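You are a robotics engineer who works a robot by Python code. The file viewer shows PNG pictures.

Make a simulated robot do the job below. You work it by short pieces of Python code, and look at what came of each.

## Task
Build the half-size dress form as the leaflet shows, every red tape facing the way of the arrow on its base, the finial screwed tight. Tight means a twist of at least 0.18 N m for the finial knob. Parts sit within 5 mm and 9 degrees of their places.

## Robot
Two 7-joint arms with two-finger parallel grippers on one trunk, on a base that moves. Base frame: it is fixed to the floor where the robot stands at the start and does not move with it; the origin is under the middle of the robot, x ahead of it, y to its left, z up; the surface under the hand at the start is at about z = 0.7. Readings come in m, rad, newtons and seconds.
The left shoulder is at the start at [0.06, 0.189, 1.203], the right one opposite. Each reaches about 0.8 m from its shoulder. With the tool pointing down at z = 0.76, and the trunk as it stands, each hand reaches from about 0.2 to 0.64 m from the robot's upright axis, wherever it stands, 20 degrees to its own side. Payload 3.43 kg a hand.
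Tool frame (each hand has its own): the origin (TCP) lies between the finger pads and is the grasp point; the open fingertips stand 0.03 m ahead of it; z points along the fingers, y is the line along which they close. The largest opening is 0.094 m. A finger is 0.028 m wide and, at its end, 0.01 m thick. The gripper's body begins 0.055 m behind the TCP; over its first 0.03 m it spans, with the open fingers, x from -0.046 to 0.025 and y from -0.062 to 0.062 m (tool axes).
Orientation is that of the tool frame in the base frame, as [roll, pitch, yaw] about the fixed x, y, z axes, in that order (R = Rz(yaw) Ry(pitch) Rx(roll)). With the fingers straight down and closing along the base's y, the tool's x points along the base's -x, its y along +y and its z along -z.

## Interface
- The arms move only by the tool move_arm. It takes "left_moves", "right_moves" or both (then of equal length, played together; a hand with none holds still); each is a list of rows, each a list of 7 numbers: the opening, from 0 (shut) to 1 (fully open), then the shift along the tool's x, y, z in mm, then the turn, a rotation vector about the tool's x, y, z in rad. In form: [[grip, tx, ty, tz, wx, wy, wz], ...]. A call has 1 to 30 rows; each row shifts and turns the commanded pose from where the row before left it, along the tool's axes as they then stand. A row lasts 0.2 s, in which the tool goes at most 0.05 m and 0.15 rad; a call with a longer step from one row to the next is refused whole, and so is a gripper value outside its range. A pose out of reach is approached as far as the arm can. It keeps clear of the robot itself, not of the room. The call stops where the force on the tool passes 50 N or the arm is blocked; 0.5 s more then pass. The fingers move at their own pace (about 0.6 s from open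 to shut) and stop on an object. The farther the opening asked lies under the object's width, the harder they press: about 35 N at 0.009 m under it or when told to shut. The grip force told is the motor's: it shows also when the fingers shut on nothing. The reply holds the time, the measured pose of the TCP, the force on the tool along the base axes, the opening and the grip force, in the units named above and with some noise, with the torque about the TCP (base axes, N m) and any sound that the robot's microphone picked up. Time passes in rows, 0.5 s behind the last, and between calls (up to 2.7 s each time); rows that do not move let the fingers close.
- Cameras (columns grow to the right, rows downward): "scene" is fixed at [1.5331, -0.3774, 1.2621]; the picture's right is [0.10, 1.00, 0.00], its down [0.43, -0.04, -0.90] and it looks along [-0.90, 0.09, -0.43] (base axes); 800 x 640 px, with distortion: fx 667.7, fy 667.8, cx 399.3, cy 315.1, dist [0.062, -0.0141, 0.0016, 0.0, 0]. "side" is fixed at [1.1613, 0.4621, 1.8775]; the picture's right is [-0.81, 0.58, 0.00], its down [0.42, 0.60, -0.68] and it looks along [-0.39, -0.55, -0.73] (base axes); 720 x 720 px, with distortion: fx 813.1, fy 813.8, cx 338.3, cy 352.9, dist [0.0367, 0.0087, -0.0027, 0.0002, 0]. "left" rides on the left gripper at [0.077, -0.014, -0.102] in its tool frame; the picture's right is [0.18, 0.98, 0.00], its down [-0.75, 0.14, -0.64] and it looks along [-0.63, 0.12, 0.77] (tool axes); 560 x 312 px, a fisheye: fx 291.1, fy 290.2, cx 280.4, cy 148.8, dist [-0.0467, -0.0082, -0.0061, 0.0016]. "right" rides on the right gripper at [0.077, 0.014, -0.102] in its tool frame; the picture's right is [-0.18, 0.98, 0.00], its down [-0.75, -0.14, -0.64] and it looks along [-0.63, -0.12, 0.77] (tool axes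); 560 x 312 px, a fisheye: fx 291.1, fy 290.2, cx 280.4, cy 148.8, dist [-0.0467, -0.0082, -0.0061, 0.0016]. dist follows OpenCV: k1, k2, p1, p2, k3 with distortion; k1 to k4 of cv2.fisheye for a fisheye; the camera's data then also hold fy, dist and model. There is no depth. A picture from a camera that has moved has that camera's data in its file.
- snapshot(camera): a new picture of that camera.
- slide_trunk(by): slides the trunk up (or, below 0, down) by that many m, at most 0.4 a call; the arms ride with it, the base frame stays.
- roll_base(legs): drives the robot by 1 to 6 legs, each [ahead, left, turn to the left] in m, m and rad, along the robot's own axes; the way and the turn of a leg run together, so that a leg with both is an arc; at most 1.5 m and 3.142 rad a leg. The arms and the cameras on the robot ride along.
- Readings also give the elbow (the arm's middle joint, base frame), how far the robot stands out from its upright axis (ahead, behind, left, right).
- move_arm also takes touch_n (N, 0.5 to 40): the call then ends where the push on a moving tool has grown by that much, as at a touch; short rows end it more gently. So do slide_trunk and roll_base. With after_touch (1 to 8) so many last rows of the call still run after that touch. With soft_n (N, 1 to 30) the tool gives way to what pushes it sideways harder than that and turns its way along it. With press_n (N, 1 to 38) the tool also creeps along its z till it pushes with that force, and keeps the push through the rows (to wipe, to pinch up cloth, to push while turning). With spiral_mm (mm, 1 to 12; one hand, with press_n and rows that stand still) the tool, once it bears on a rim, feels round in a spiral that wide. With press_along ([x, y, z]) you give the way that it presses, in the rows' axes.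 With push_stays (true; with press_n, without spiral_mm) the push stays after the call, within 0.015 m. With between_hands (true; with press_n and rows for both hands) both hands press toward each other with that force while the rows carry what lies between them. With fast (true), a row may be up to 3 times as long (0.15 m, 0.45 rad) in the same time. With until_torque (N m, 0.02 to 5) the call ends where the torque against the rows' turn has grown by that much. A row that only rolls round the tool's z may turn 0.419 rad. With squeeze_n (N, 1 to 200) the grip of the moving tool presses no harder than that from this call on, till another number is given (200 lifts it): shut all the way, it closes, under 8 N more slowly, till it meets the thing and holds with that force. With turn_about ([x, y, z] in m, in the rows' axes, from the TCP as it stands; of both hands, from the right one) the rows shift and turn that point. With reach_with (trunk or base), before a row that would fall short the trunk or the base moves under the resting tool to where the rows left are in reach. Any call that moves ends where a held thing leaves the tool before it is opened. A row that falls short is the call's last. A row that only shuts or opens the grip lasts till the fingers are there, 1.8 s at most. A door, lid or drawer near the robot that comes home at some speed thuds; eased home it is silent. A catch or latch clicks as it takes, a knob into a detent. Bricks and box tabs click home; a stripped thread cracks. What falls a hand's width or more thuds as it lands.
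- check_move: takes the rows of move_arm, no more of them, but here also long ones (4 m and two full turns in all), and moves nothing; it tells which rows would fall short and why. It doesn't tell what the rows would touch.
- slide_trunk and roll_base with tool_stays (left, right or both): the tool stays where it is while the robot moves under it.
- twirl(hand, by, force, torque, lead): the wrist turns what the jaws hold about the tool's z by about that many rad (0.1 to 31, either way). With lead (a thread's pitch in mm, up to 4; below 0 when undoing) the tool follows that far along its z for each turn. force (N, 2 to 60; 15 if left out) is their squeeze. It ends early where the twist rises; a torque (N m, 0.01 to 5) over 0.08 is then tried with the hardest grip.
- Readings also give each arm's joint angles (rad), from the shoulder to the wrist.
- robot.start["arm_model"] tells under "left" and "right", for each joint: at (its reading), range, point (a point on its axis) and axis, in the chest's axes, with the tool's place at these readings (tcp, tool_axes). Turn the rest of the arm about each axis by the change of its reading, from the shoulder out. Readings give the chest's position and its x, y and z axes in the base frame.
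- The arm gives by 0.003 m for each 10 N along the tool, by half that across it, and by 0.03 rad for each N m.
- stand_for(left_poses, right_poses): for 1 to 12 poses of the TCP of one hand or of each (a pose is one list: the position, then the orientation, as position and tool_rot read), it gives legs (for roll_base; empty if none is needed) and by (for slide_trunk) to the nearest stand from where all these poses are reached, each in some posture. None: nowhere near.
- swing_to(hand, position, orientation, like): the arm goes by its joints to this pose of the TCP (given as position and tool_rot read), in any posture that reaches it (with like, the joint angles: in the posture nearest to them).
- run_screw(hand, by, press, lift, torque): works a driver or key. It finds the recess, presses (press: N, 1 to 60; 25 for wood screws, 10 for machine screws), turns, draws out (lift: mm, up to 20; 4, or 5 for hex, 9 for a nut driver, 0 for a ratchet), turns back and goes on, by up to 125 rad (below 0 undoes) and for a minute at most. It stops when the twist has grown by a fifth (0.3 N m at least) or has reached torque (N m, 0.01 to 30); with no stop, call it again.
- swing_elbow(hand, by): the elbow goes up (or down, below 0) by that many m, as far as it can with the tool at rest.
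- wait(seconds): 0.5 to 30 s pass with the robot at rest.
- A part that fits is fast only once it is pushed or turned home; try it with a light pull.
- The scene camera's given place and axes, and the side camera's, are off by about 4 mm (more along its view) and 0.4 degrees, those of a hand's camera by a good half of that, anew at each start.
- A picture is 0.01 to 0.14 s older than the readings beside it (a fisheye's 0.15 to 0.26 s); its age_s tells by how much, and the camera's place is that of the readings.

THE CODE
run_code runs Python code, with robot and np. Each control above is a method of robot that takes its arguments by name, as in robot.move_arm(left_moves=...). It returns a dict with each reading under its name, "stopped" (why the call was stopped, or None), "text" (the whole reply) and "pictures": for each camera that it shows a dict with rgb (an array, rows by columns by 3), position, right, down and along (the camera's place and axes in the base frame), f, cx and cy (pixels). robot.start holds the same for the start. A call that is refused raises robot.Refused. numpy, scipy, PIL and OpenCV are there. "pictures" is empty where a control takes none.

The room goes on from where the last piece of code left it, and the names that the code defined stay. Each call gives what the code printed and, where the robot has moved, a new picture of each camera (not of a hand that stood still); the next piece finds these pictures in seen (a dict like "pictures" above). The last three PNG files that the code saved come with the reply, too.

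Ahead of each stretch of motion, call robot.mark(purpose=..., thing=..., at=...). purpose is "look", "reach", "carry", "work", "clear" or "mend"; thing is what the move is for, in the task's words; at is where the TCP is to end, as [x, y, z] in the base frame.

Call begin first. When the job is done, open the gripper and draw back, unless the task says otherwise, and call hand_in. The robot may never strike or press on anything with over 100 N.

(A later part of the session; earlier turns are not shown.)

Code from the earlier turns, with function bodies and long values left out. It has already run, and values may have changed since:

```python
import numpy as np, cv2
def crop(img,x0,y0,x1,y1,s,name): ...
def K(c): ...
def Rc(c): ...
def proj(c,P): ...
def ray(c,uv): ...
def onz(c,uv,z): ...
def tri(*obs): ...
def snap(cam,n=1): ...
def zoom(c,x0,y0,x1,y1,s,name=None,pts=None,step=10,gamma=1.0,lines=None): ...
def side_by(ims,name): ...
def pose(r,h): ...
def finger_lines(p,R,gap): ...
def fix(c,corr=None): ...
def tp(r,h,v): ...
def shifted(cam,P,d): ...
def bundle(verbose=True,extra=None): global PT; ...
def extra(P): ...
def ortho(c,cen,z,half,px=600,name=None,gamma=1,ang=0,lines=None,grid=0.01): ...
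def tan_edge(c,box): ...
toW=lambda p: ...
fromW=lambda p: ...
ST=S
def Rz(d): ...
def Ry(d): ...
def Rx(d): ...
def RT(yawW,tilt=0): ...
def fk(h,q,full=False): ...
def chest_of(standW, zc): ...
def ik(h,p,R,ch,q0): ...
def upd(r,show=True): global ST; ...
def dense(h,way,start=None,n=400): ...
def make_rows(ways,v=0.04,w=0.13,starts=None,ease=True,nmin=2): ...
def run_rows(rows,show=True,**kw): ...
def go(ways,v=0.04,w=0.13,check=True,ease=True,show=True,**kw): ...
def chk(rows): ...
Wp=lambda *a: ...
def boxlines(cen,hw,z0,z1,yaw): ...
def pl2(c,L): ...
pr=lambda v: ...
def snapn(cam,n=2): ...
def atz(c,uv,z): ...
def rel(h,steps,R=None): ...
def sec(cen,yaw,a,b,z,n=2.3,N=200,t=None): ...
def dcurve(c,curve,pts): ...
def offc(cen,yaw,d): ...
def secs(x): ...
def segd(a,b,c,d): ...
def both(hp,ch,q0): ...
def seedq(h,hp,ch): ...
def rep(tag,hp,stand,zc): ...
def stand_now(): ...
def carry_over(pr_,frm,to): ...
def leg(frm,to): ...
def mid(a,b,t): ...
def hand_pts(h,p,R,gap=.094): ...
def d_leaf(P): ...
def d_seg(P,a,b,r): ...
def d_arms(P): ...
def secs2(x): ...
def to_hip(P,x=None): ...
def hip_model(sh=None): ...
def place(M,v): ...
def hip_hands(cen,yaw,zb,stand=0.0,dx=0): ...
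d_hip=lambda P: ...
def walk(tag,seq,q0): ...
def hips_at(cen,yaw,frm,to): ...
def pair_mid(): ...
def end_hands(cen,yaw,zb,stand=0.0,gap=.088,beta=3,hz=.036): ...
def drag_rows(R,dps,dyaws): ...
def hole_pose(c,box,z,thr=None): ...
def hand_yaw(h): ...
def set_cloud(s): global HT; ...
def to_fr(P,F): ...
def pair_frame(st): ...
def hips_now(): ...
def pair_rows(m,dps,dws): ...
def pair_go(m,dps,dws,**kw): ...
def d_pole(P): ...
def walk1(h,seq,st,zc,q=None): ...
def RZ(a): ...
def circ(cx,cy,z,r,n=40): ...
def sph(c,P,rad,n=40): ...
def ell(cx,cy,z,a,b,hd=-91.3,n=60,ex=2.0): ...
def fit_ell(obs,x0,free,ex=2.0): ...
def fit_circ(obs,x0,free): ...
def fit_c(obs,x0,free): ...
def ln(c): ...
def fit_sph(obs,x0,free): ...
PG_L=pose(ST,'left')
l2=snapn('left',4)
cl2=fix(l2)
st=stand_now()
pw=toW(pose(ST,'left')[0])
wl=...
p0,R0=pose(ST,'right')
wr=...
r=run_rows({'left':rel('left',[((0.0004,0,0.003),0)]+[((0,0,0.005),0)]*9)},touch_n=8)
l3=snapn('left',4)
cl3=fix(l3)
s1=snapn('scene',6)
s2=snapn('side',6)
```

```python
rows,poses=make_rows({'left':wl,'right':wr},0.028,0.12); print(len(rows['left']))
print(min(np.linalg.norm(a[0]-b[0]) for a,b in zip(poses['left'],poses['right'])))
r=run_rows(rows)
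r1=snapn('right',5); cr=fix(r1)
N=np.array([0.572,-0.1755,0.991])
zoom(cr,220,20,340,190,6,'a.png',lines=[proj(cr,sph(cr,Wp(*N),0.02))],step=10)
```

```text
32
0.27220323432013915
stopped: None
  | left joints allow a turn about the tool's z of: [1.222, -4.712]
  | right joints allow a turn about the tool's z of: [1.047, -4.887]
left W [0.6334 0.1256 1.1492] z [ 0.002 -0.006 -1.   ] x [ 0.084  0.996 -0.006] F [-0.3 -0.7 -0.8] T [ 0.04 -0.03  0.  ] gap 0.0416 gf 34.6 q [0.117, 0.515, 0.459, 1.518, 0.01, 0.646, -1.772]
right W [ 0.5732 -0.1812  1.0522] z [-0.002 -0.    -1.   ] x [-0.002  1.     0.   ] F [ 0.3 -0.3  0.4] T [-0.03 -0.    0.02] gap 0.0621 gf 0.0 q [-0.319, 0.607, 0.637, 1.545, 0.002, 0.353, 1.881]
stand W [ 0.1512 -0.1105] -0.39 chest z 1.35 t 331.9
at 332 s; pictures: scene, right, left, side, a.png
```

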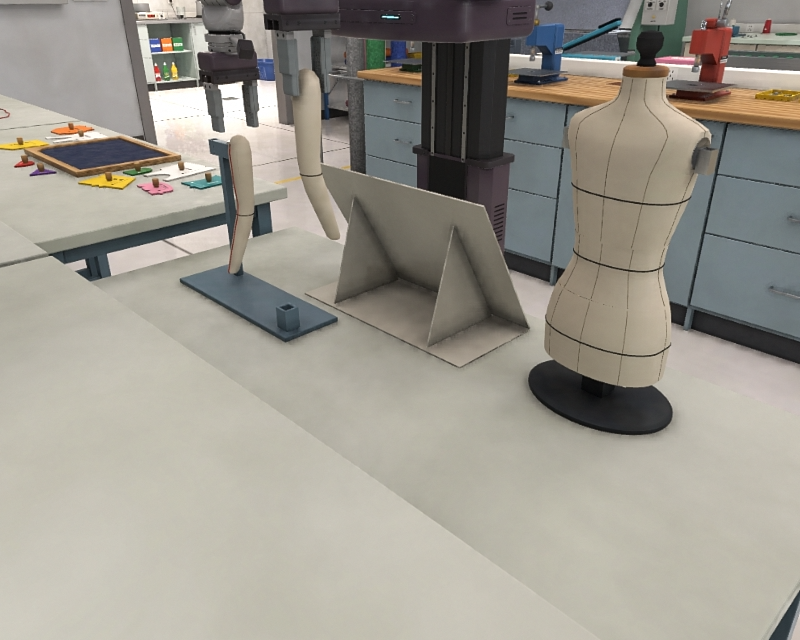

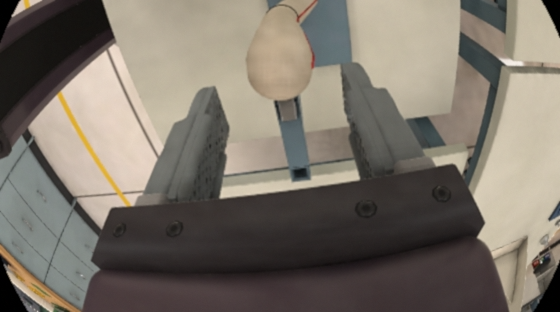

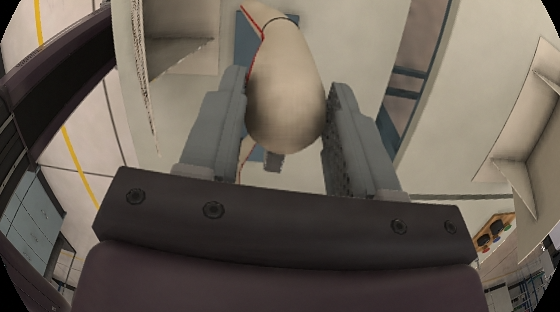

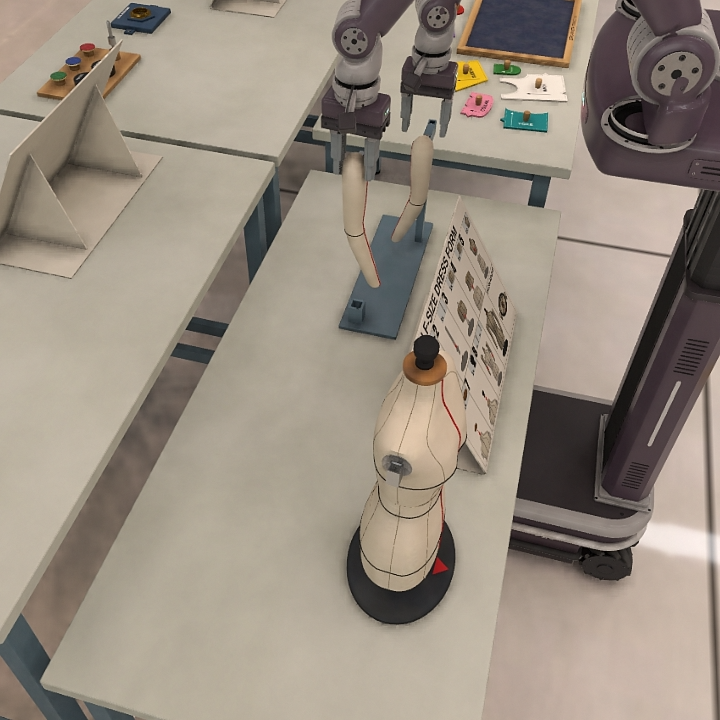

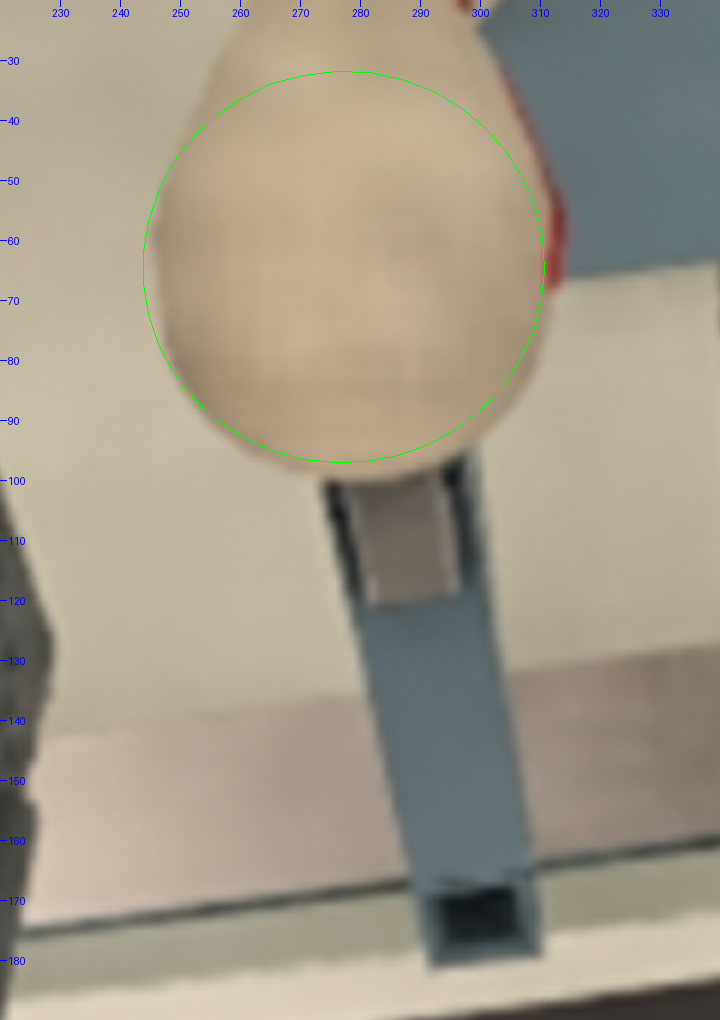

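```python
No3=[(cr,[(246.8,72),(249.5,82),(256,92),(266,98),(278,100.2),(290,98.7),(300,93.5),(308,84),(311.5,73)])]
xN,f=fit_sph(No3,[N[0],N[1],0.991,0.02],[0,1]); print(xN,f)
he=toW(onz(cr,[(281.3,120.7),(296.7,119)],0.9935)); print('hook end',he)
print('bar',toW(onz(cr,[(273.5,101),(300,97),(291,181.5),(310.5,179.3)],0.988)))
tx=(xN[0]+he[:,0].mean())/2; ty=xN[1]
robot.mark(purpose='reach',thing='right arm of the form',at=Wp(tx,ty,1.007).tolist())
r=go({'right':[(Wp(tx,ty,1.028),RT(-90),0.6),(Wp(tx,ty,1.007),RT(-90),0.55)]},v=0.012,touch_n=4)
```

```text
[ 0.5727 -0.178   0.991   0.02  ] [-0.4 -0.2  0.3  0.1 -0.2 -0.   0.1 -0.1 -0.3]
hook end [[ 0.5671 -0.2149  0.9935]
 [ 0.5774 -0.2155  0.9935]]
bar [[ 0.5643 -0.2022  0.988 ]
 [ 0.5818 -0.2024  0.988 ]
 [ 0.5633 -0.2795  0.988 ]
 [ 0.5794 -0.28    0.988 ]]
stopped: None
  | right joints allow a turn about the tool's z of: [1.047, -4.887]
left W [0.6341 0.1249 1.1487] z [ 0.002 -0.006 -1.   ] x [ 0.084  0.996 -0.006] F [-0.2  0.1 -0.7] T [-0.02  0.03 -0.03] gap 0.0416 gf 35.0 q [0.115, 0.513, 0.461, 1.52, 0.01, 0.644, -1.77]
right W [ 0.5713 -0.1777  1.0057] z [ 0.005  0.003 -1.   ] x [-0.002  1.     0.003] F [-0.7  0.6 -0.3] T [ 0.   -0.03  0.03] gap 0.0522 gf 0.0 q [-0.328, 0.733, 0.663, 1.466, 0.005, 0.272, 1.888]
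stand W [ 0.1512 -0.1105] -0.39 chest z 1.35 t 334.3
at 334 s; pictures: scene, right, side
```

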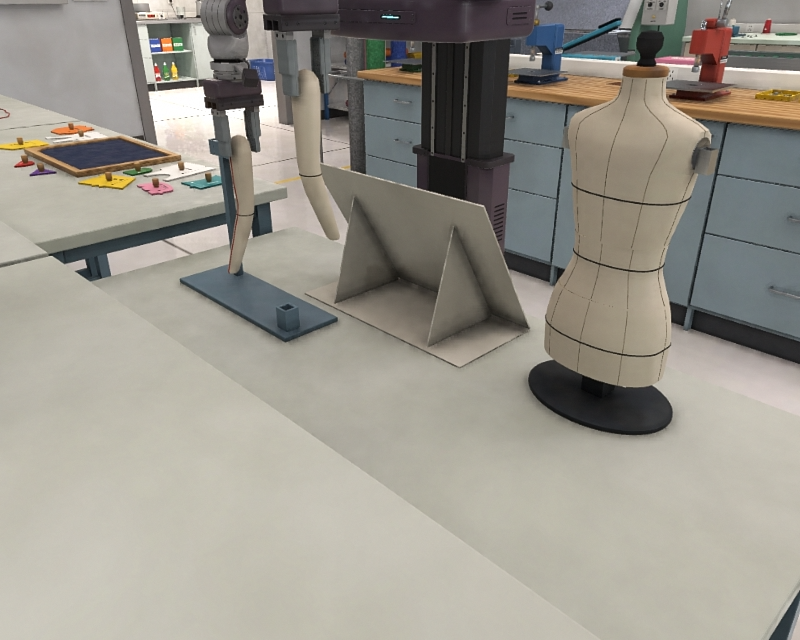

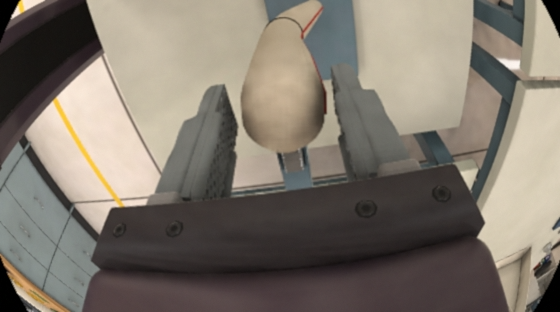

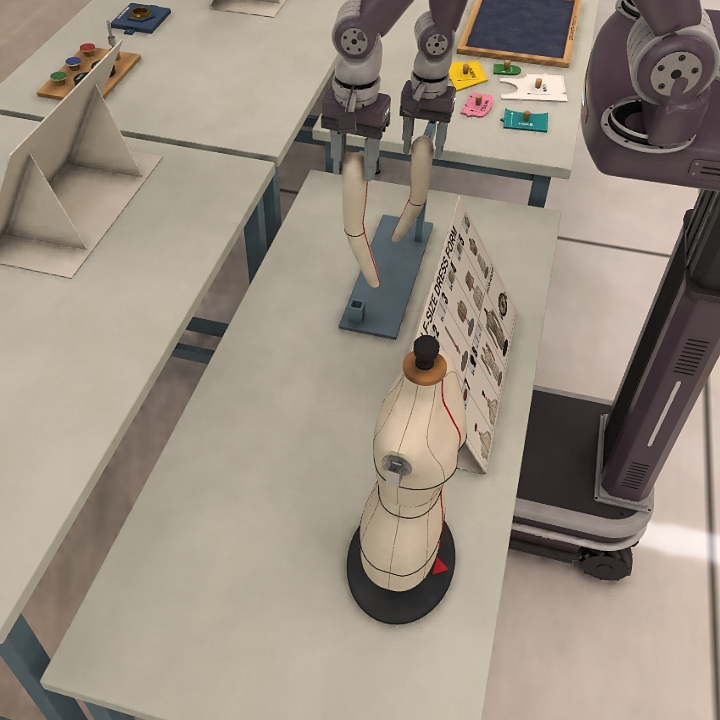

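```python
r=run_rows({'right':rel('right',[((0.0008,0,0.0008),0.49),((0,0,0),0.44),((0,0,0),0.38),((0,0,0),0.25),((0,0,0),0.0)])})
PG_R=pose(ST,'right'); r2=snapn('right',4); cr2=fix(r2)
robot.mark(purpose='carry',thing='right arm of the form',at=Wp(0.635,-0.19,1.15).tolist())
if 0.036<r['right_finger_gap']<0.046:
    r=run_rows({'right':rel('right',[((0,0,0.003),0)]+[((0,0,0.005),0)]*9)},touch_n=8)
r3=snapn('right',4); s1=snapn('scene',5)
side_by([zoom(cr2,240,110,330,200,8),zoom(r3,240,110,330,200,8),zoom(s1,205,95,265,155,12,step=5)],'a.png')
```

```text
stopped: None
  | right joints allow a turn about the tool's z of: [1.047, -4.887]
left W [0.6341 0.1251 1.1486] z [ 0.002 -0.006 -1.   ] x [ 0.084  0.996 -0.006] F [-0.5 -0.1 -0.9] T [0.   0.02 0.  ] gap 0.0416 gf 34.9 q [0.115, 0.515, 0.461, 1.518, 0.01, 0.644, -1.77]
right W [ 0.5722 -0.1781  1.007 ] z [-0.001  0.003 -1.   ] x [0.002 1.    0.003] F [-1.5  0.3 -0.7] T [ 0.01 -0.02 -0.03] gap 0.0417 gf 34.6 q [-0.326, 0.737, 0.658, 1.461, 0.009, 0.283, 1.883]
stand W [ 0.1512 -0.1105] -0.39 chest z 1.35 t 335.6
stopped: None
  | right joints allow a turn about the tool's z of: [1.047, -4.887]
left W [0.6341 0.125  1.1487] z [ 0.002 -0.006 -1.   ] x [ 0.084  0.996 -0.006] F [-0.4  0.1 -0.5] T [-0.   -0.02 -0.02] gap 0.0416 gf 34.4 q [0.115, 0.515, 0.461, 1.518, 0.01, 0.644, -1.77]
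right W [ 0.5726 -0.1779  1.0558] z [-0.001  0.003 -1.   ] x [-0.     1.     0.003] F [-0.5 -0.5 -0.7] T [-0.    0.01  0.03] gap 0.0417 gf 33.9 q [-0.328, 0.597, 0.635, 1.55, 0.005, 0.356, 1.89]
stand W [ 0.1512 -0.1105] -0.39 chest z 1.35 t 338.0
at 338 s; pictures: scene, right, side
```

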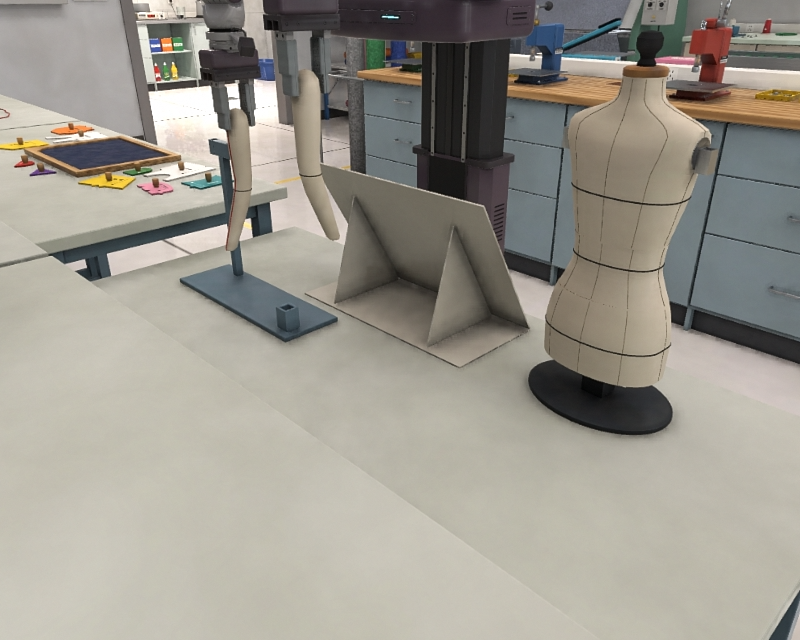

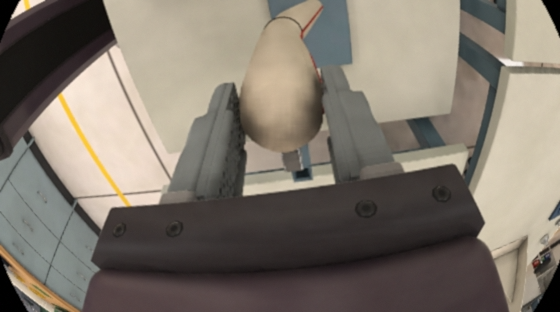

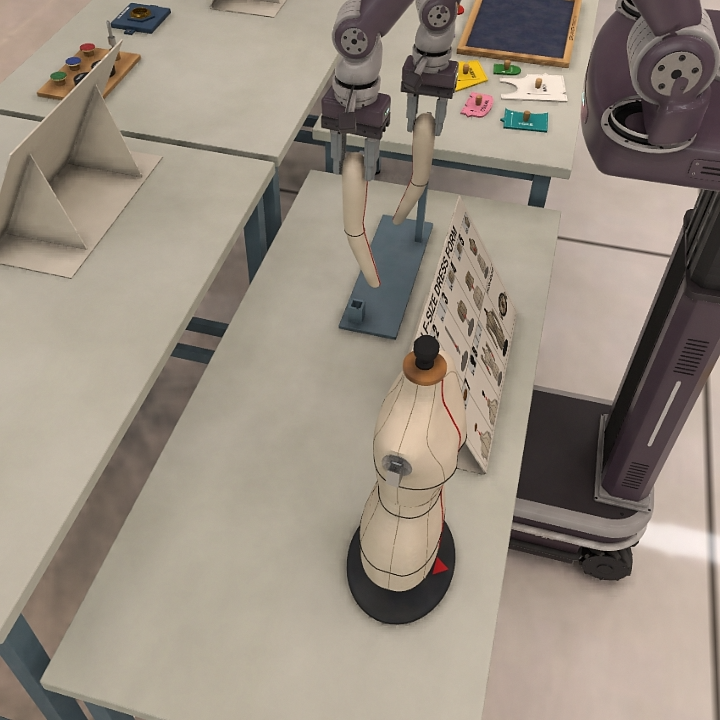

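```python
side_by([zoom(cr2,240,110,330,200,8),zoom(r3,240,110,330,200,8)],'a.png')
u=np.array([np.cos(np.radians(84.3)),np.sin(np.radians(84.3)),0]); SL=np.array([0.4495,0.6408,1.087]); SR=np.array([0.4305,0.4485,1.087])
TL=SL+0.0333*u; TR=SR-0.0325*u
for st2 in ([0.151,0.53,0],[0.12,0.53,0]):
  for zc in (1.35,1.30,1.26):
    print(st2,zc)
    q=walk1('left',[(Wp(0.63,0.765,1.15),RT(-95)),(Wp(TL[0],TL[1],1.15),RT(-95.7)),(Wp(TL[0],TL[1],1.106),RT(-95.7))],st2,zc,np.array(ST['left_joint angles']))
    q=walk1('right',[(Wp(TR[0],TR[1],1.15),RT(84.3)),(Wp(TR[0],TR[1],1.106),RT(84.3))],st2,zc,np.array([-0.3,0.2,0.5,2,0,0.5,-1]))
```

```text
[0.151, 0.53, 0] 1.35
left [0.63  0.765 1.15 ] [ 0.11  0.52  0.45  1.51 -0.    0.66 -1.76] 0.0000 0.000 elbow [0.44 0.74 1.55]
left [0.453 0.674 1.15 ] [-0.19  0.06  0.66  2.14 -0.    0.28 -1.48] 0.0000 0.000 elbow [0.35 0.69 1.61]
left [0.453 0.674 1.106] [-0.19  0.18  0.75  2.08 -0.01  0.14 -1.48] 0.0000 0.000 elbow [0.38 0.69 1.57]
right [0.427 0.416 1.15 ] [-0.32  0.05  0.63  2.23  0.01  0.23 -1.15] 0.0000 0.000 elbow [0.34 0.39 1.61]
right [0.427 0.416 1.106] [-0.33  0.18  0.73  2.16  0.02  0.08 -1.17] 0.0000 0.000 elbow [0.37 0.4  1.58]
[0.151, 0.53, 0] 1.3
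left [0.63  0.765 1.15 ] [ 0.11  0.44  0.4   1.52 -0.    0.78 -1.76] 0.0000 0.000 elbow [0.42 0.74 1.52]
left [0.453 0.674 1.15 ] [-0.19 -0.06  0.56  2.18 -0.    0.46 -1.48] 0.0000 0.000 elbow [0.3  0.7  1.58]
left [0.453 0.674 1.106] [-0.19  0.04  0.66  2.14 -0.    0.3  -1.48] 0.0000 0.000 elbow [0.34 0.7  1.56]
right [0.427 0.416 1.15 ] [-0.32 -0.07  0.51  2.28  0.    0.42 -1.15] 0.0000 0.000 elbow [0.29 0.37 1.59]
right [0.427 0.416 1.106] [-0.32  0.04  0.62  2.24  0.01  0.25 -1.15] 0.0000 0.000 elbow [0.33 0.38 1.56]
[0.151, 0.53, 0] 1.26
left [0.63  0.765 1.15 ] [ 0.11  0.39  0.36  1.52 -0.    0.88 -1.76] 0.0000 0.000 elbow [0.4  0.74 1.5 ]
left [0.453 0.674 1.15 ] [-0.19 -0.15  0.49  2.18 -0.    0.62 -1.48] 0.0000 0.000 elbow [0.27 0.71 1.56]
left [0.453 0.674 1.106] [-0.19 -0.06  0.59  2.17 -0.    0.45 -1.48] 0.0000 0.000 elbow [0.31 0.7  1.54]
right [0.427 0.416 1.15 ] [-0.32 -0.15  0.42  2.29  0.    0.59 -1.15] 0.0000 0.000 elbow [0.26 0.36 1.56]
right [0.427 0.416 1.106] [-0.32 -0.06  0.53  2.27  0.    0.41 -1.15] 0.0000 0.000 elbow [0.3  0.37 1.55]
[0.12, 0.53, 0] 1.35
left [0.63  0.765 1.15 ] [ 0.1   0.63  0.4   1.38 -0.    0.74 -1.76] 0.0000 0.000 elbow [0.42 0.74 1.53]
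left [0.453 0.674 1.15 ] [-0.17  0.14  0.62  2.04 -0.    0.34 -1.5 ] 0.0000 0.000 elbow [0.33 0.69 1.6 ]
left [0.453 0.674 1.106] [-0.17  0.25  0.7   1.99 -0.    0.21 -1.5 ] 0.0000 0.000 elbow [0.36 0.69 1.57]
right [0.427 0.416 1.15 ] [-0.29  0.12  0.6   2.14  0.01  0.29 -1.19] 0.0000 0.000 elbow [0.32 0.39 1.6 ]
right [0.427 0.416 1.106] [-0.29  0.24  0.68  2.07  0.01  0.15 -1.2 ] 0.0000 0.000 elbow [0.36 0.4  1.57]
[0.12, 0.53, 0] 1.3
left [0.63  0.765 1.15 ] [ 0.1   0.55  0.35  1.39 -0.    0.85 -1.76] 0.0000 0.000 elbow [0.41 0.74 1.51]
left [0.453 0.674 1.15 ] [-0.17  0.02  0.54  2.07 -0.    0.51 -1.5 ] 0.0000 0.000 elbow [0.29 0.7  1.57]
left [0.453 0.674 1.106] [-0.17  0.12  0.62  2.04 -0.    0.36 -1.5 ] 0.0000 0.000 elbow [0.33 0.7  1.55]
right [0.427 0.416 1.15 ] [-0.29  0.01  0.5   2.18  0.    0.46 -1.19] 0.0000 0.000 elbow [0.28 0.37 1.58]
right [0.427 0.416 1.106] [-0.29  0.11  0.59  2.14  0.01  0.31 -1.19] 0.0000 0.000 elbow [0.32 0.38 1.56]
[0.12, 0.53, 0] 1.26
left [0.63  0.765 1.15 ] [ 0.1   0.5   0.31  1.39 -0.    0.95 -1.76] 0.0000 0.000 elbow [0.39 0.74 1.48]
left [0.453 0.674 1.15 ] [-0.17 -0.05  0.48  2.07 -0.    0.65 -1.5 ] 0.0000 0.000 elbow [0.26 0.71 1.55]
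left [0.453 0.674 1.106] [-0.17  0.02  0.56  2.07 -0.    0.49 -1.5 ] 0.0000 0.000 elbow [0.3  0.7  1.53]
right [0.427 0.416 1.15 ] [-0.29 -0.07  0.42  2.18  0.    0.61 -1.19] 0.0000 0.000 elbow [0.25 0.36 1.56]
right [0.427 0.416 1.106] [-0.29  0.01  0.51  2.17  0.    0.45 -1.19] 0.0000 0.000 elbow [0.28 0.37 1.54]
at 338 s; pictures: a.png
```

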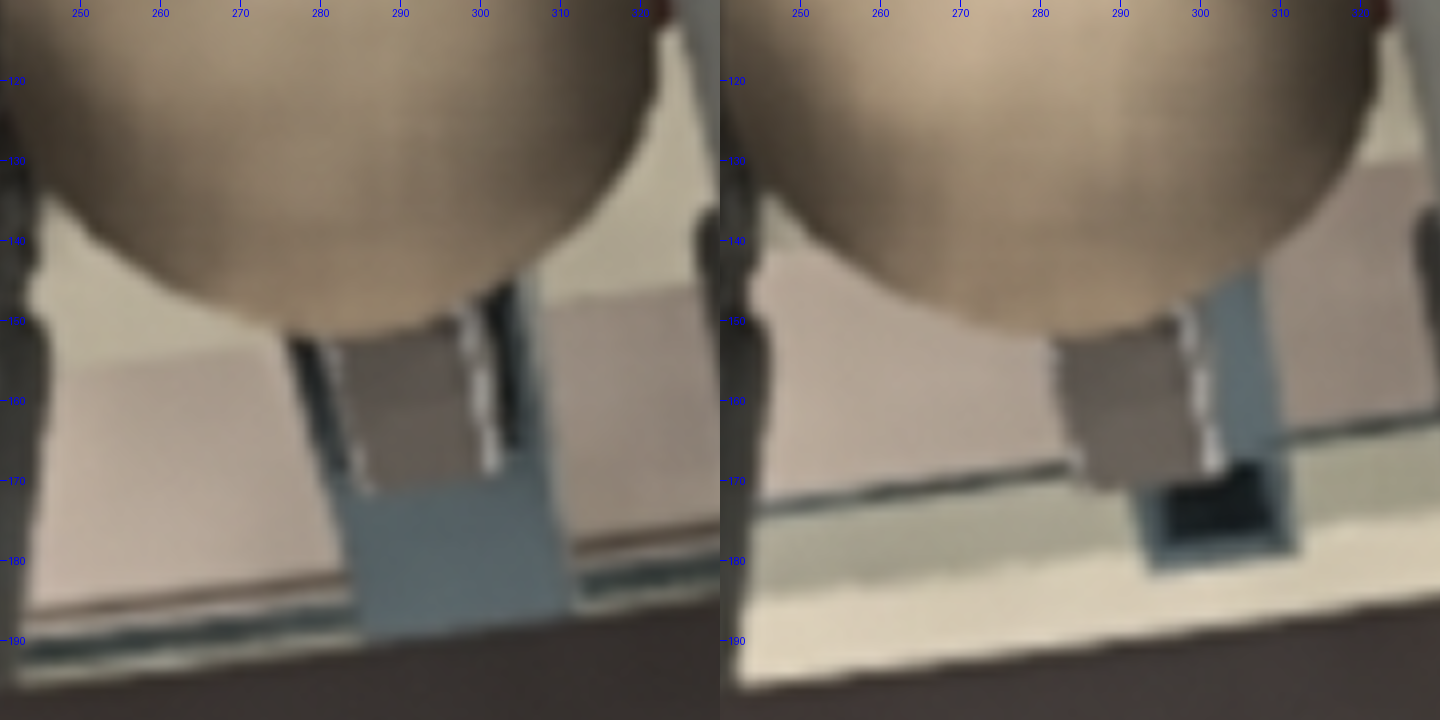

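```python
st=stand_now(); FORM=np.array([0.14,0.50,0.0])
robot.mark(purpose='carry',thing='both arms of the form',at=Wp(0.63,0.46,1.15).tolist())
wr=[(Wp(0.59,-0.168,1.085),RT(-80),0),(Wp(0.62,-0.155,1.125),RT(-35),0),(Wp(0.636,-0.15,1.146),RT(30),0),(Wp(0.64,-0.15,1.15),RT(84),0)]
r=go({'right':wr},v=0.028,w=0.13)
if not r['stopped']:
    lg=leg(stand_now(),FORM); print(lg)
    for h in ('left','right'): print(h,toW(carry_over(pose(ST,h),stand_now(),FORM)[0]))
    r=upd(robot.roll_base(legs=[lg]))
```

```text
stopped: None
  | right joints allow a turn about the tool's z of: [4.014, -1.745]
left W [0.6342 0.125  1.1486] z [ 0.002 -0.006 -1.   ] x [ 0.084  0.996 -0.006] F [-1.   0.4 -1. ] T [0.01 0.01 0.  ] gap 0.0416 gf 34.7 q [0.115, 0.513, 0.461, 1.52, 0.01, 0.644, -1.77]
right W [ 0.639  -0.1492  1.1486] z [ 0.004 -0.001 -1.   ] x [-0.109 -0.994  0.001] F [ 0.6  0.4 -0.5] T [-0.04 -0.02 -0.01] gap 0.0417 gf 34.7 q [-0.342, 0.599, 0.435, 1.381, -0.002, 0.723, -1.126]
stand W [ 0.1512 -0.1105] -0.39 chest z 1.35 t 343.4
[-0.013279532400508007, 0.6104145789572805, 0.006882081482891946]
left [0.6214 0.7388 1.1486]
right [0.6281 0.4646 1.1486]
stopped: None
left W [0.6195 0.7428 1.1493] z [ 0.004 -0.003 -1.   ] x [ 0.076  0.997 -0.003] F [-1.  -0.4 -0.1] T [ 0.01  0.03 -0.02] gap 0.0416 gf 35.4 q [0.115, 0.513, 0.461, 1.52, 0.01, 0.644, -1.77]
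right W [0.6277 0.4686 1.148 ] z [ 0.003 -0.004 -1.   ] x [-0.102 -0.995  0.004] F [ 0.1 -0.6 -0.7] T [-0.02  0.02 -0.01] gap 0.0417 gf 34.9 q [-0.344, 0.6, 0.433, 1.379, -0.012, 0.728, -1.114]
stand W [0.1384 0.5068] 0.18 chest z 1.3503 t 347.1
at 347 s; pictures: scene, right, left, side
```

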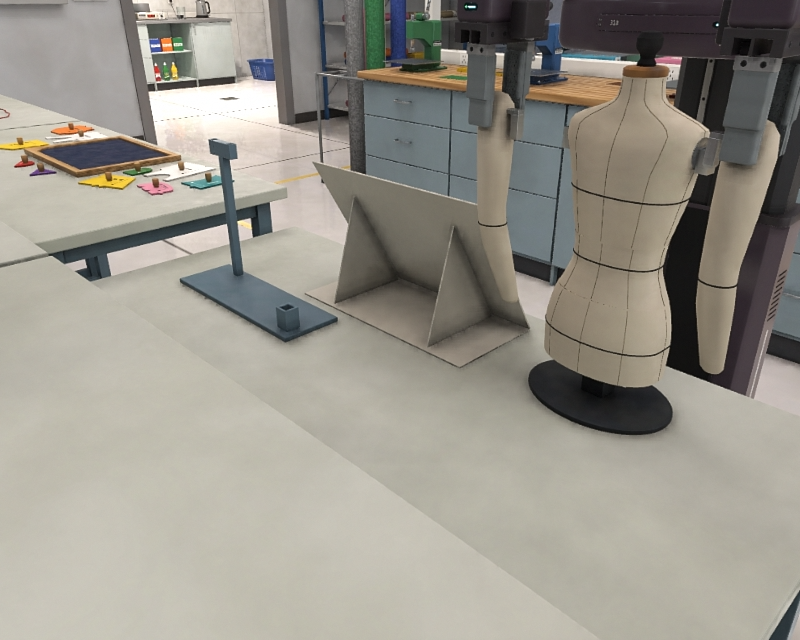

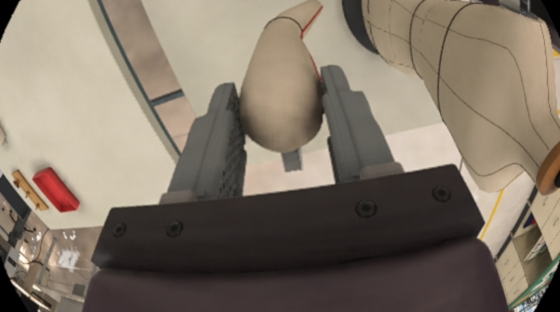

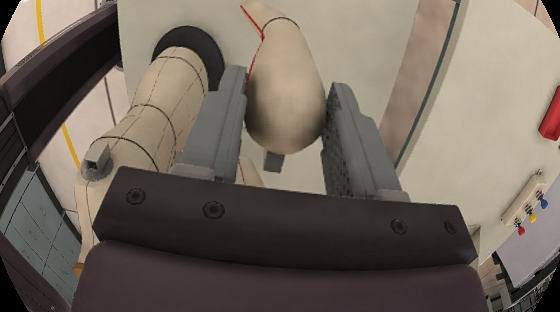

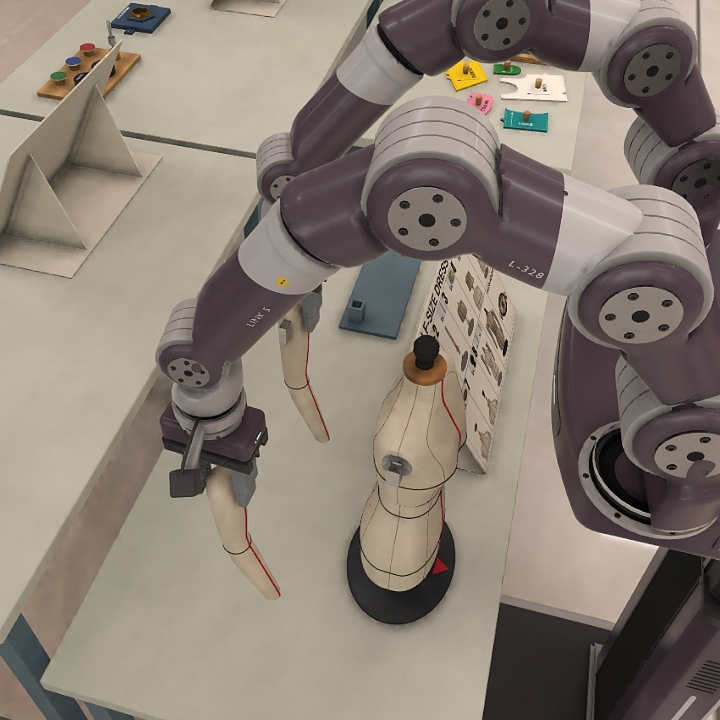

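```python
s1=snapn('scene',6); s2=snapn('side',6); l1=snapn('left',5); r1=snapn('right',5); c1,c2,cl,cr=fix(s1),fix(s2),fix(l1),fix(r1)
def pegl(h,off,ztop=0.011,ln_=0.032,w=0.0047,yo=0.0):
    p,R=pose(ST,h); L=[]
    sq=np.array([[-w,-w],[w,-w],[w,w],[-w,w],[-w,-w]])
    for z in (ztop,ztop+ln_): L.append(np.array([[-off+a,yo+b,z] for a,b in sq])@R.T+p)
    for a,b in sq[:4]: L.append(np.array([[-off+a,yo+b,ztop],[-off+a,yo+b,ztop+ln_]])@R.T+p)
    return L
def sockl(S,hd=84.3,w=0.0077,h=0.028):
    Q=Rz(hd); sq=np.array([[-w,-w,0],[w,-w,0],[w,w,0],[-w,w,0],[-w,-w,0]])@Q.T
    L=[np.array([Wp(*(S+a)) for a in sq]),np.array([Wp(*(S+a-[0,0,h])) for a in sq])]
    for a in sq[:4]: L.append(np.array([Wp(*(S+a)),Wp(*(S+a-[0,0,h]))]))
    return L
PR=pegl('right',0.0305); PL=pegl('left',0.031)
side_by([zoom(c1,490,90,540,150,12,step=5,lines=[proj(c1,l) for l in PR]),zoom(c2,268,305,313,360,13,step=5,lines=[proj(c2,l) for l in PR]),zoom(c1,685,125,740,185,12,step=5,lines=[proj(c1,l) for l in PL])],'a.png')
side_by([zoom(c1,490,90,540,150,12,step=5),zoom(c2,268,305,313,360,13,step=5),zoom(c1,685,125,740,185,12,step=5)],'b.png')
side_by([zoom(cl,70,130,125,190,12,step=5,lines=[proj(cl,l) for l in sockl(SL)]),zoom(cl,250,135,300,190,12,step=5,lines=[proj(cl,l) for l in PL]),zoom(cr,268,135,318,190,12,step=5,lines=[proj(cr,l) for l in PR])],'c.png')
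```

```text
at 347 s; pictures: a.png, b.png, c.png
```

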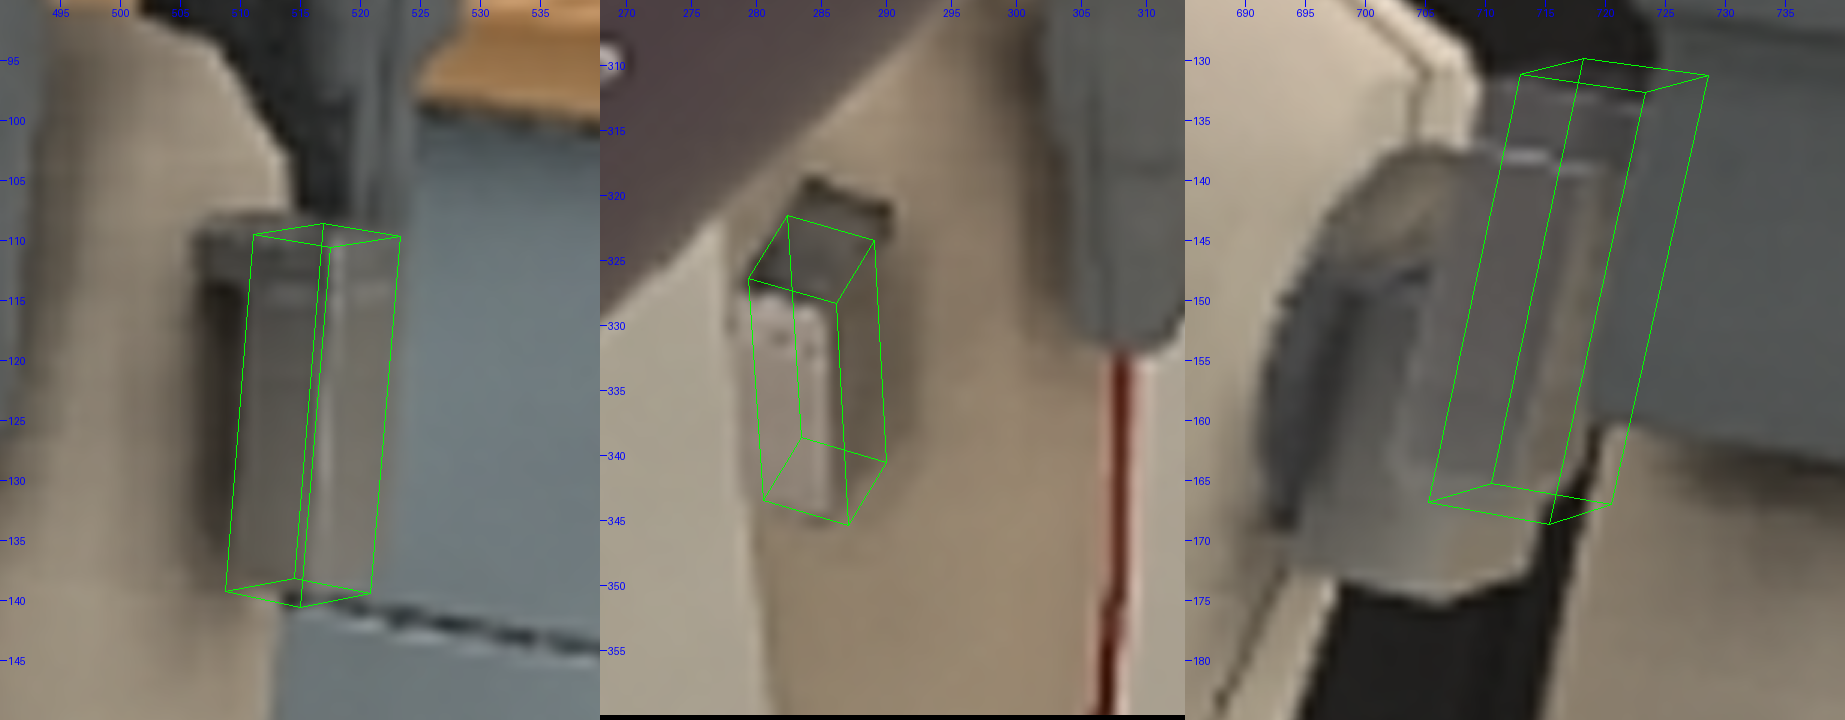

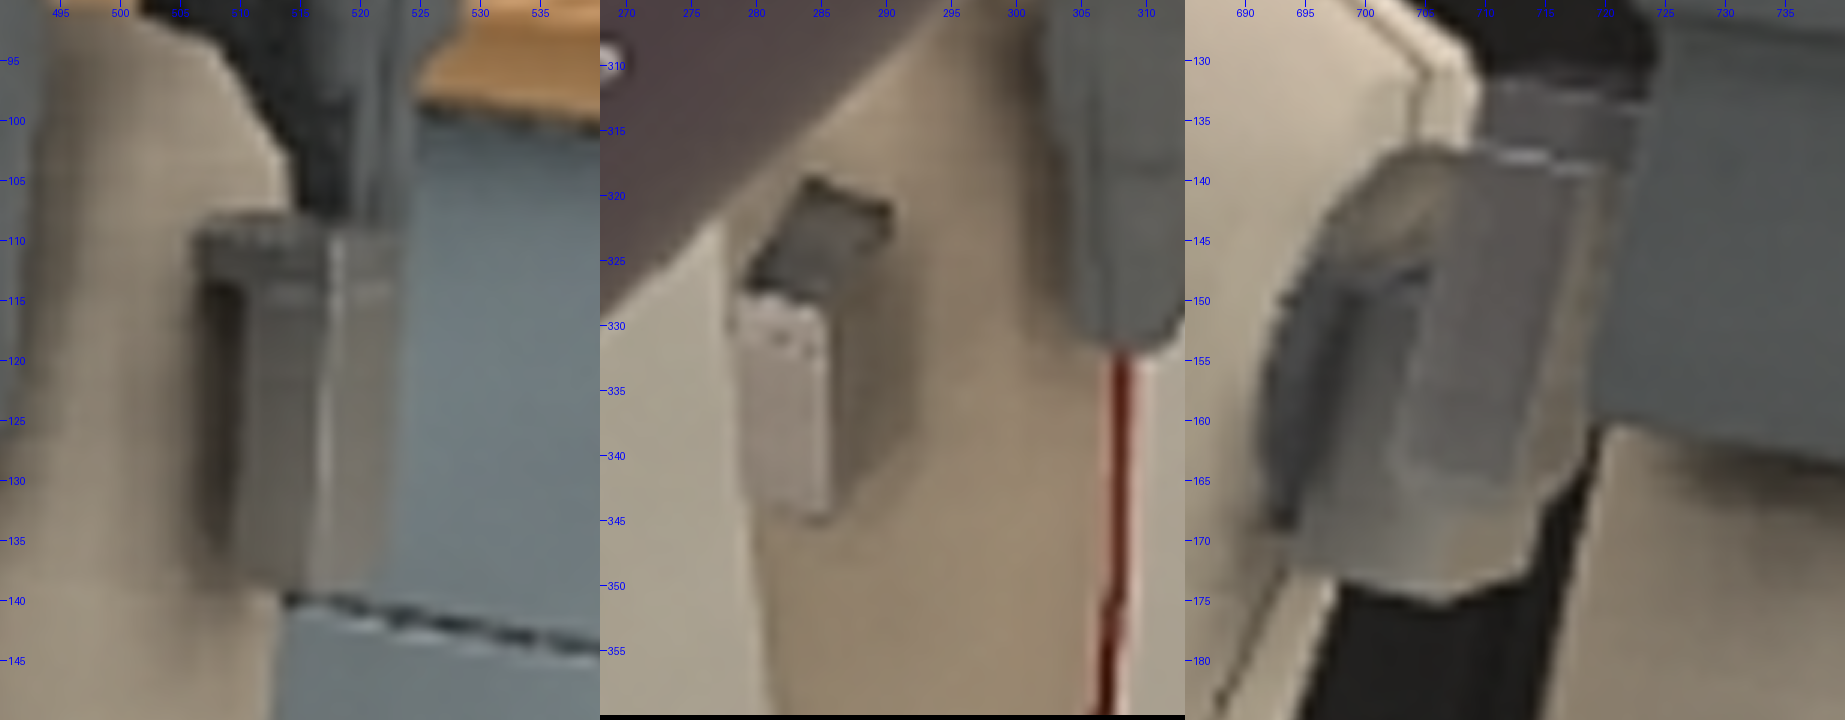

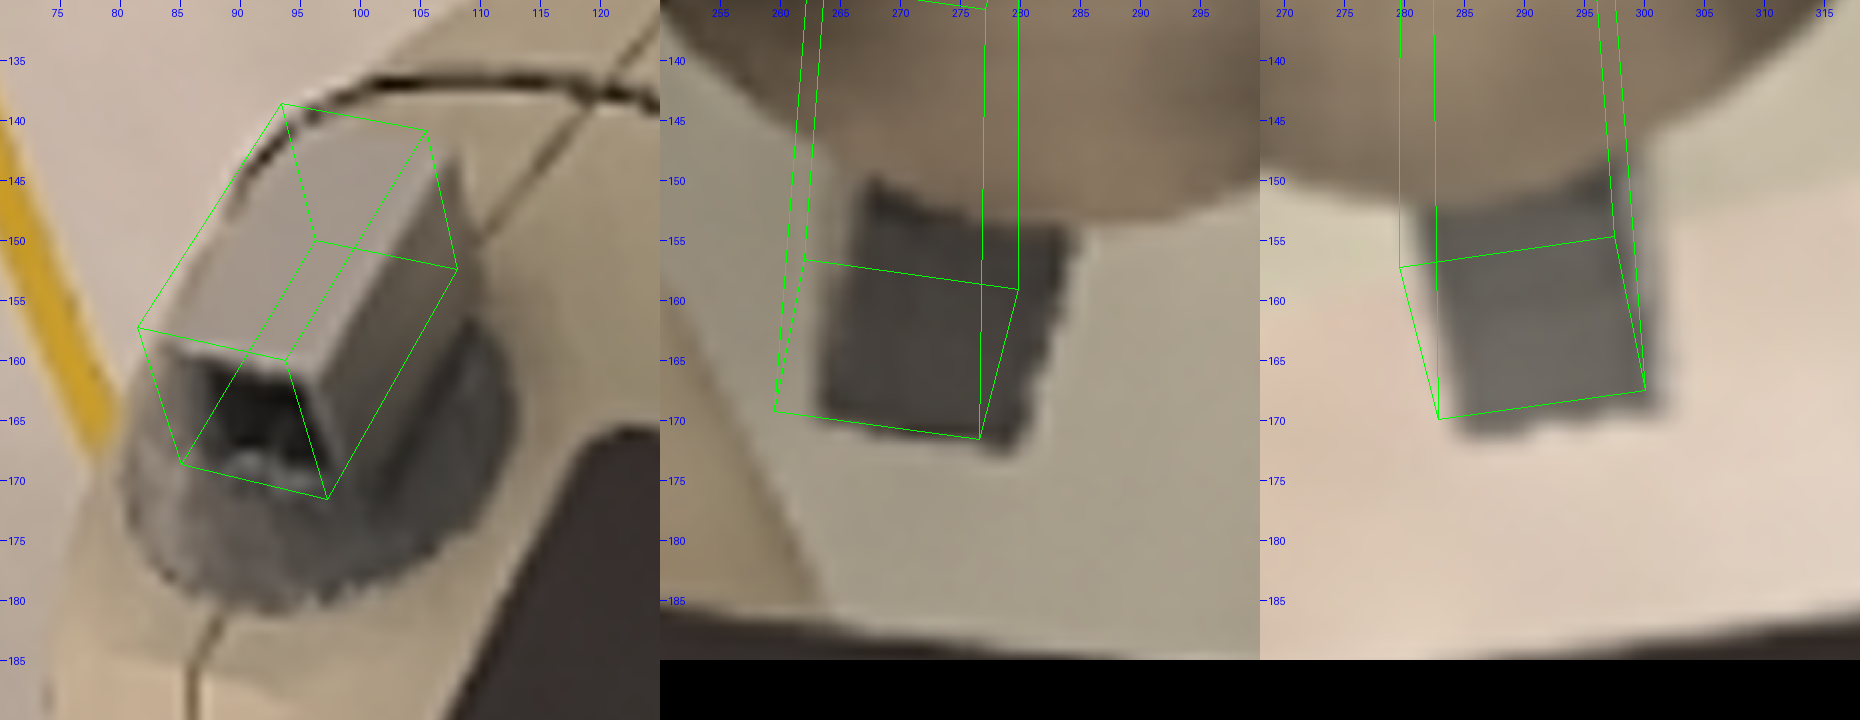

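```python
OFF={'left':np.array([-0.0326,0.0013,0.043]),'right':np.array([-0.0313,0.0007,0.043])}
RL=RT(-95.7); RR=RT(84.3)
hl=Wp(*(SL+0.003*u+[0,0,0.010]))-RL@OFF['left']; hr=Wp(*(SR-0.003*u+[0,0,0.010]))-RR@OFF['right']
print(toW(hl),toW(hr))
robot.mark(purpose='carry',thing='both arms of the form',at=hl.tolist())
r=upd(robot.slide_trunk(by=-0.07,tool_stays='both'))
if not r['stopped']:
    a=toW(hl); b=toW(hr)
    r=go({'left':[(Wp(0.56,0.718,1.149),RL,0),(Wp(0.50,0.697,1.146),RL,0),(Wp(a[0]+0.012,a[1]+0.007,1.142),RL,0),(hl,RL,0)],
          'right':[(Wp(0.565,0.422,1.149),RR,0),(Wp(0.495,0.404,1.146),RR,0),(Wp(b[0]+0.012,b[1]-0.007,1.142),RR,0),(hr,RR,0)]},v=0.022)
s1=snapn('scene',6); s2=snapn('side',6); l1=snapn('left',5); r1=snapn('right',5); c1,c2,cl,cr=fix(s1),fix(s2),fix(l1),fix(r1)
PR=pegl('right',0.0313,yo=0.0007); PL=pegl('left',0.0326,yo=0.0013)
side_by([zoom(c1,540,80,590,160,11,step=5),zoom(c1,685,100,745,180,11,step=5,gamma=0.7)],'a.png')
side_by([zoom(c1,540,80,590,160,11,step=5,lines=[proj(c1,l) for l in PR+sockl(SR)]),zoom(c1,685,100,745,180,11,step=5,gamma=0.7,lines=[proj(c1,l) for l in PL+sockl(SL)])],'b.png')
```

```text
[0.4517 0.6764 1.14  ] [0.4278 0.4143 1.14  ]
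stopped: None
left W [0.6211 0.7444 1.1494] z [ 0.004 -0.005 -1.   ] x [ 0.075  0.997 -0.005] F [ 0.9  0.2 -0.8] T [ 0.01 -0.01  0.01] gap 0.0416 gf 34.3 q [0.113, 0.391, 0.415, 1.517, 0.009, 0.815, -1.768]
right W [0.6269 0.4703 1.1495] z [ 0.004 -0.007 -1.   ] x [-0.102 -0.995  0.007] F [-0.1  0.6 -1.2] T [ 0.04  0.03 -0.02] gap 0.0417 gf 34.3 q [-0.344, 0.483, 0.396, 1.37, -0.01, 0.888, -1.117]
stand W [0.1384 0.5066] 0.18 chest z 1.2838 t 348.8
stopped: None
  | left joints allow a turn about the tool's z of: [1.396, -4.538]
  | right joints allow a turn about the tool's z of: [4.014, -1.92]
left W [0.4513 0.6758 1.141 ] z [ 0.003  0.002 -1.   ] x [0.099 0.995 0.002] F [-0.3  0.8 -0.7] T [ 0.04 -0.   -0.01] gap 0.0416 gf 35.5 q [-0.084, -0.113, 0.606, 2.136, 0.002, 0.51, -1.588]
right W [0.4261 0.4156 1.1399] z [ 0.001  0.001 -1.   ] x [-0.099 -0.995 -0.001] F [-0.7  0.7 -0.4] T [-0.03 -0.02 -0.02] gap 0.0417 gf 34.2 q [-0.4, -0.148, 0.644, 2.136, 0.002, 0.508, -1.07]
stand W [0.1384 0.5066] 0.18 chest z 1.2836 t 352.2
at 352 s; pictures: scene, right, left, side, a.png, b.png
```

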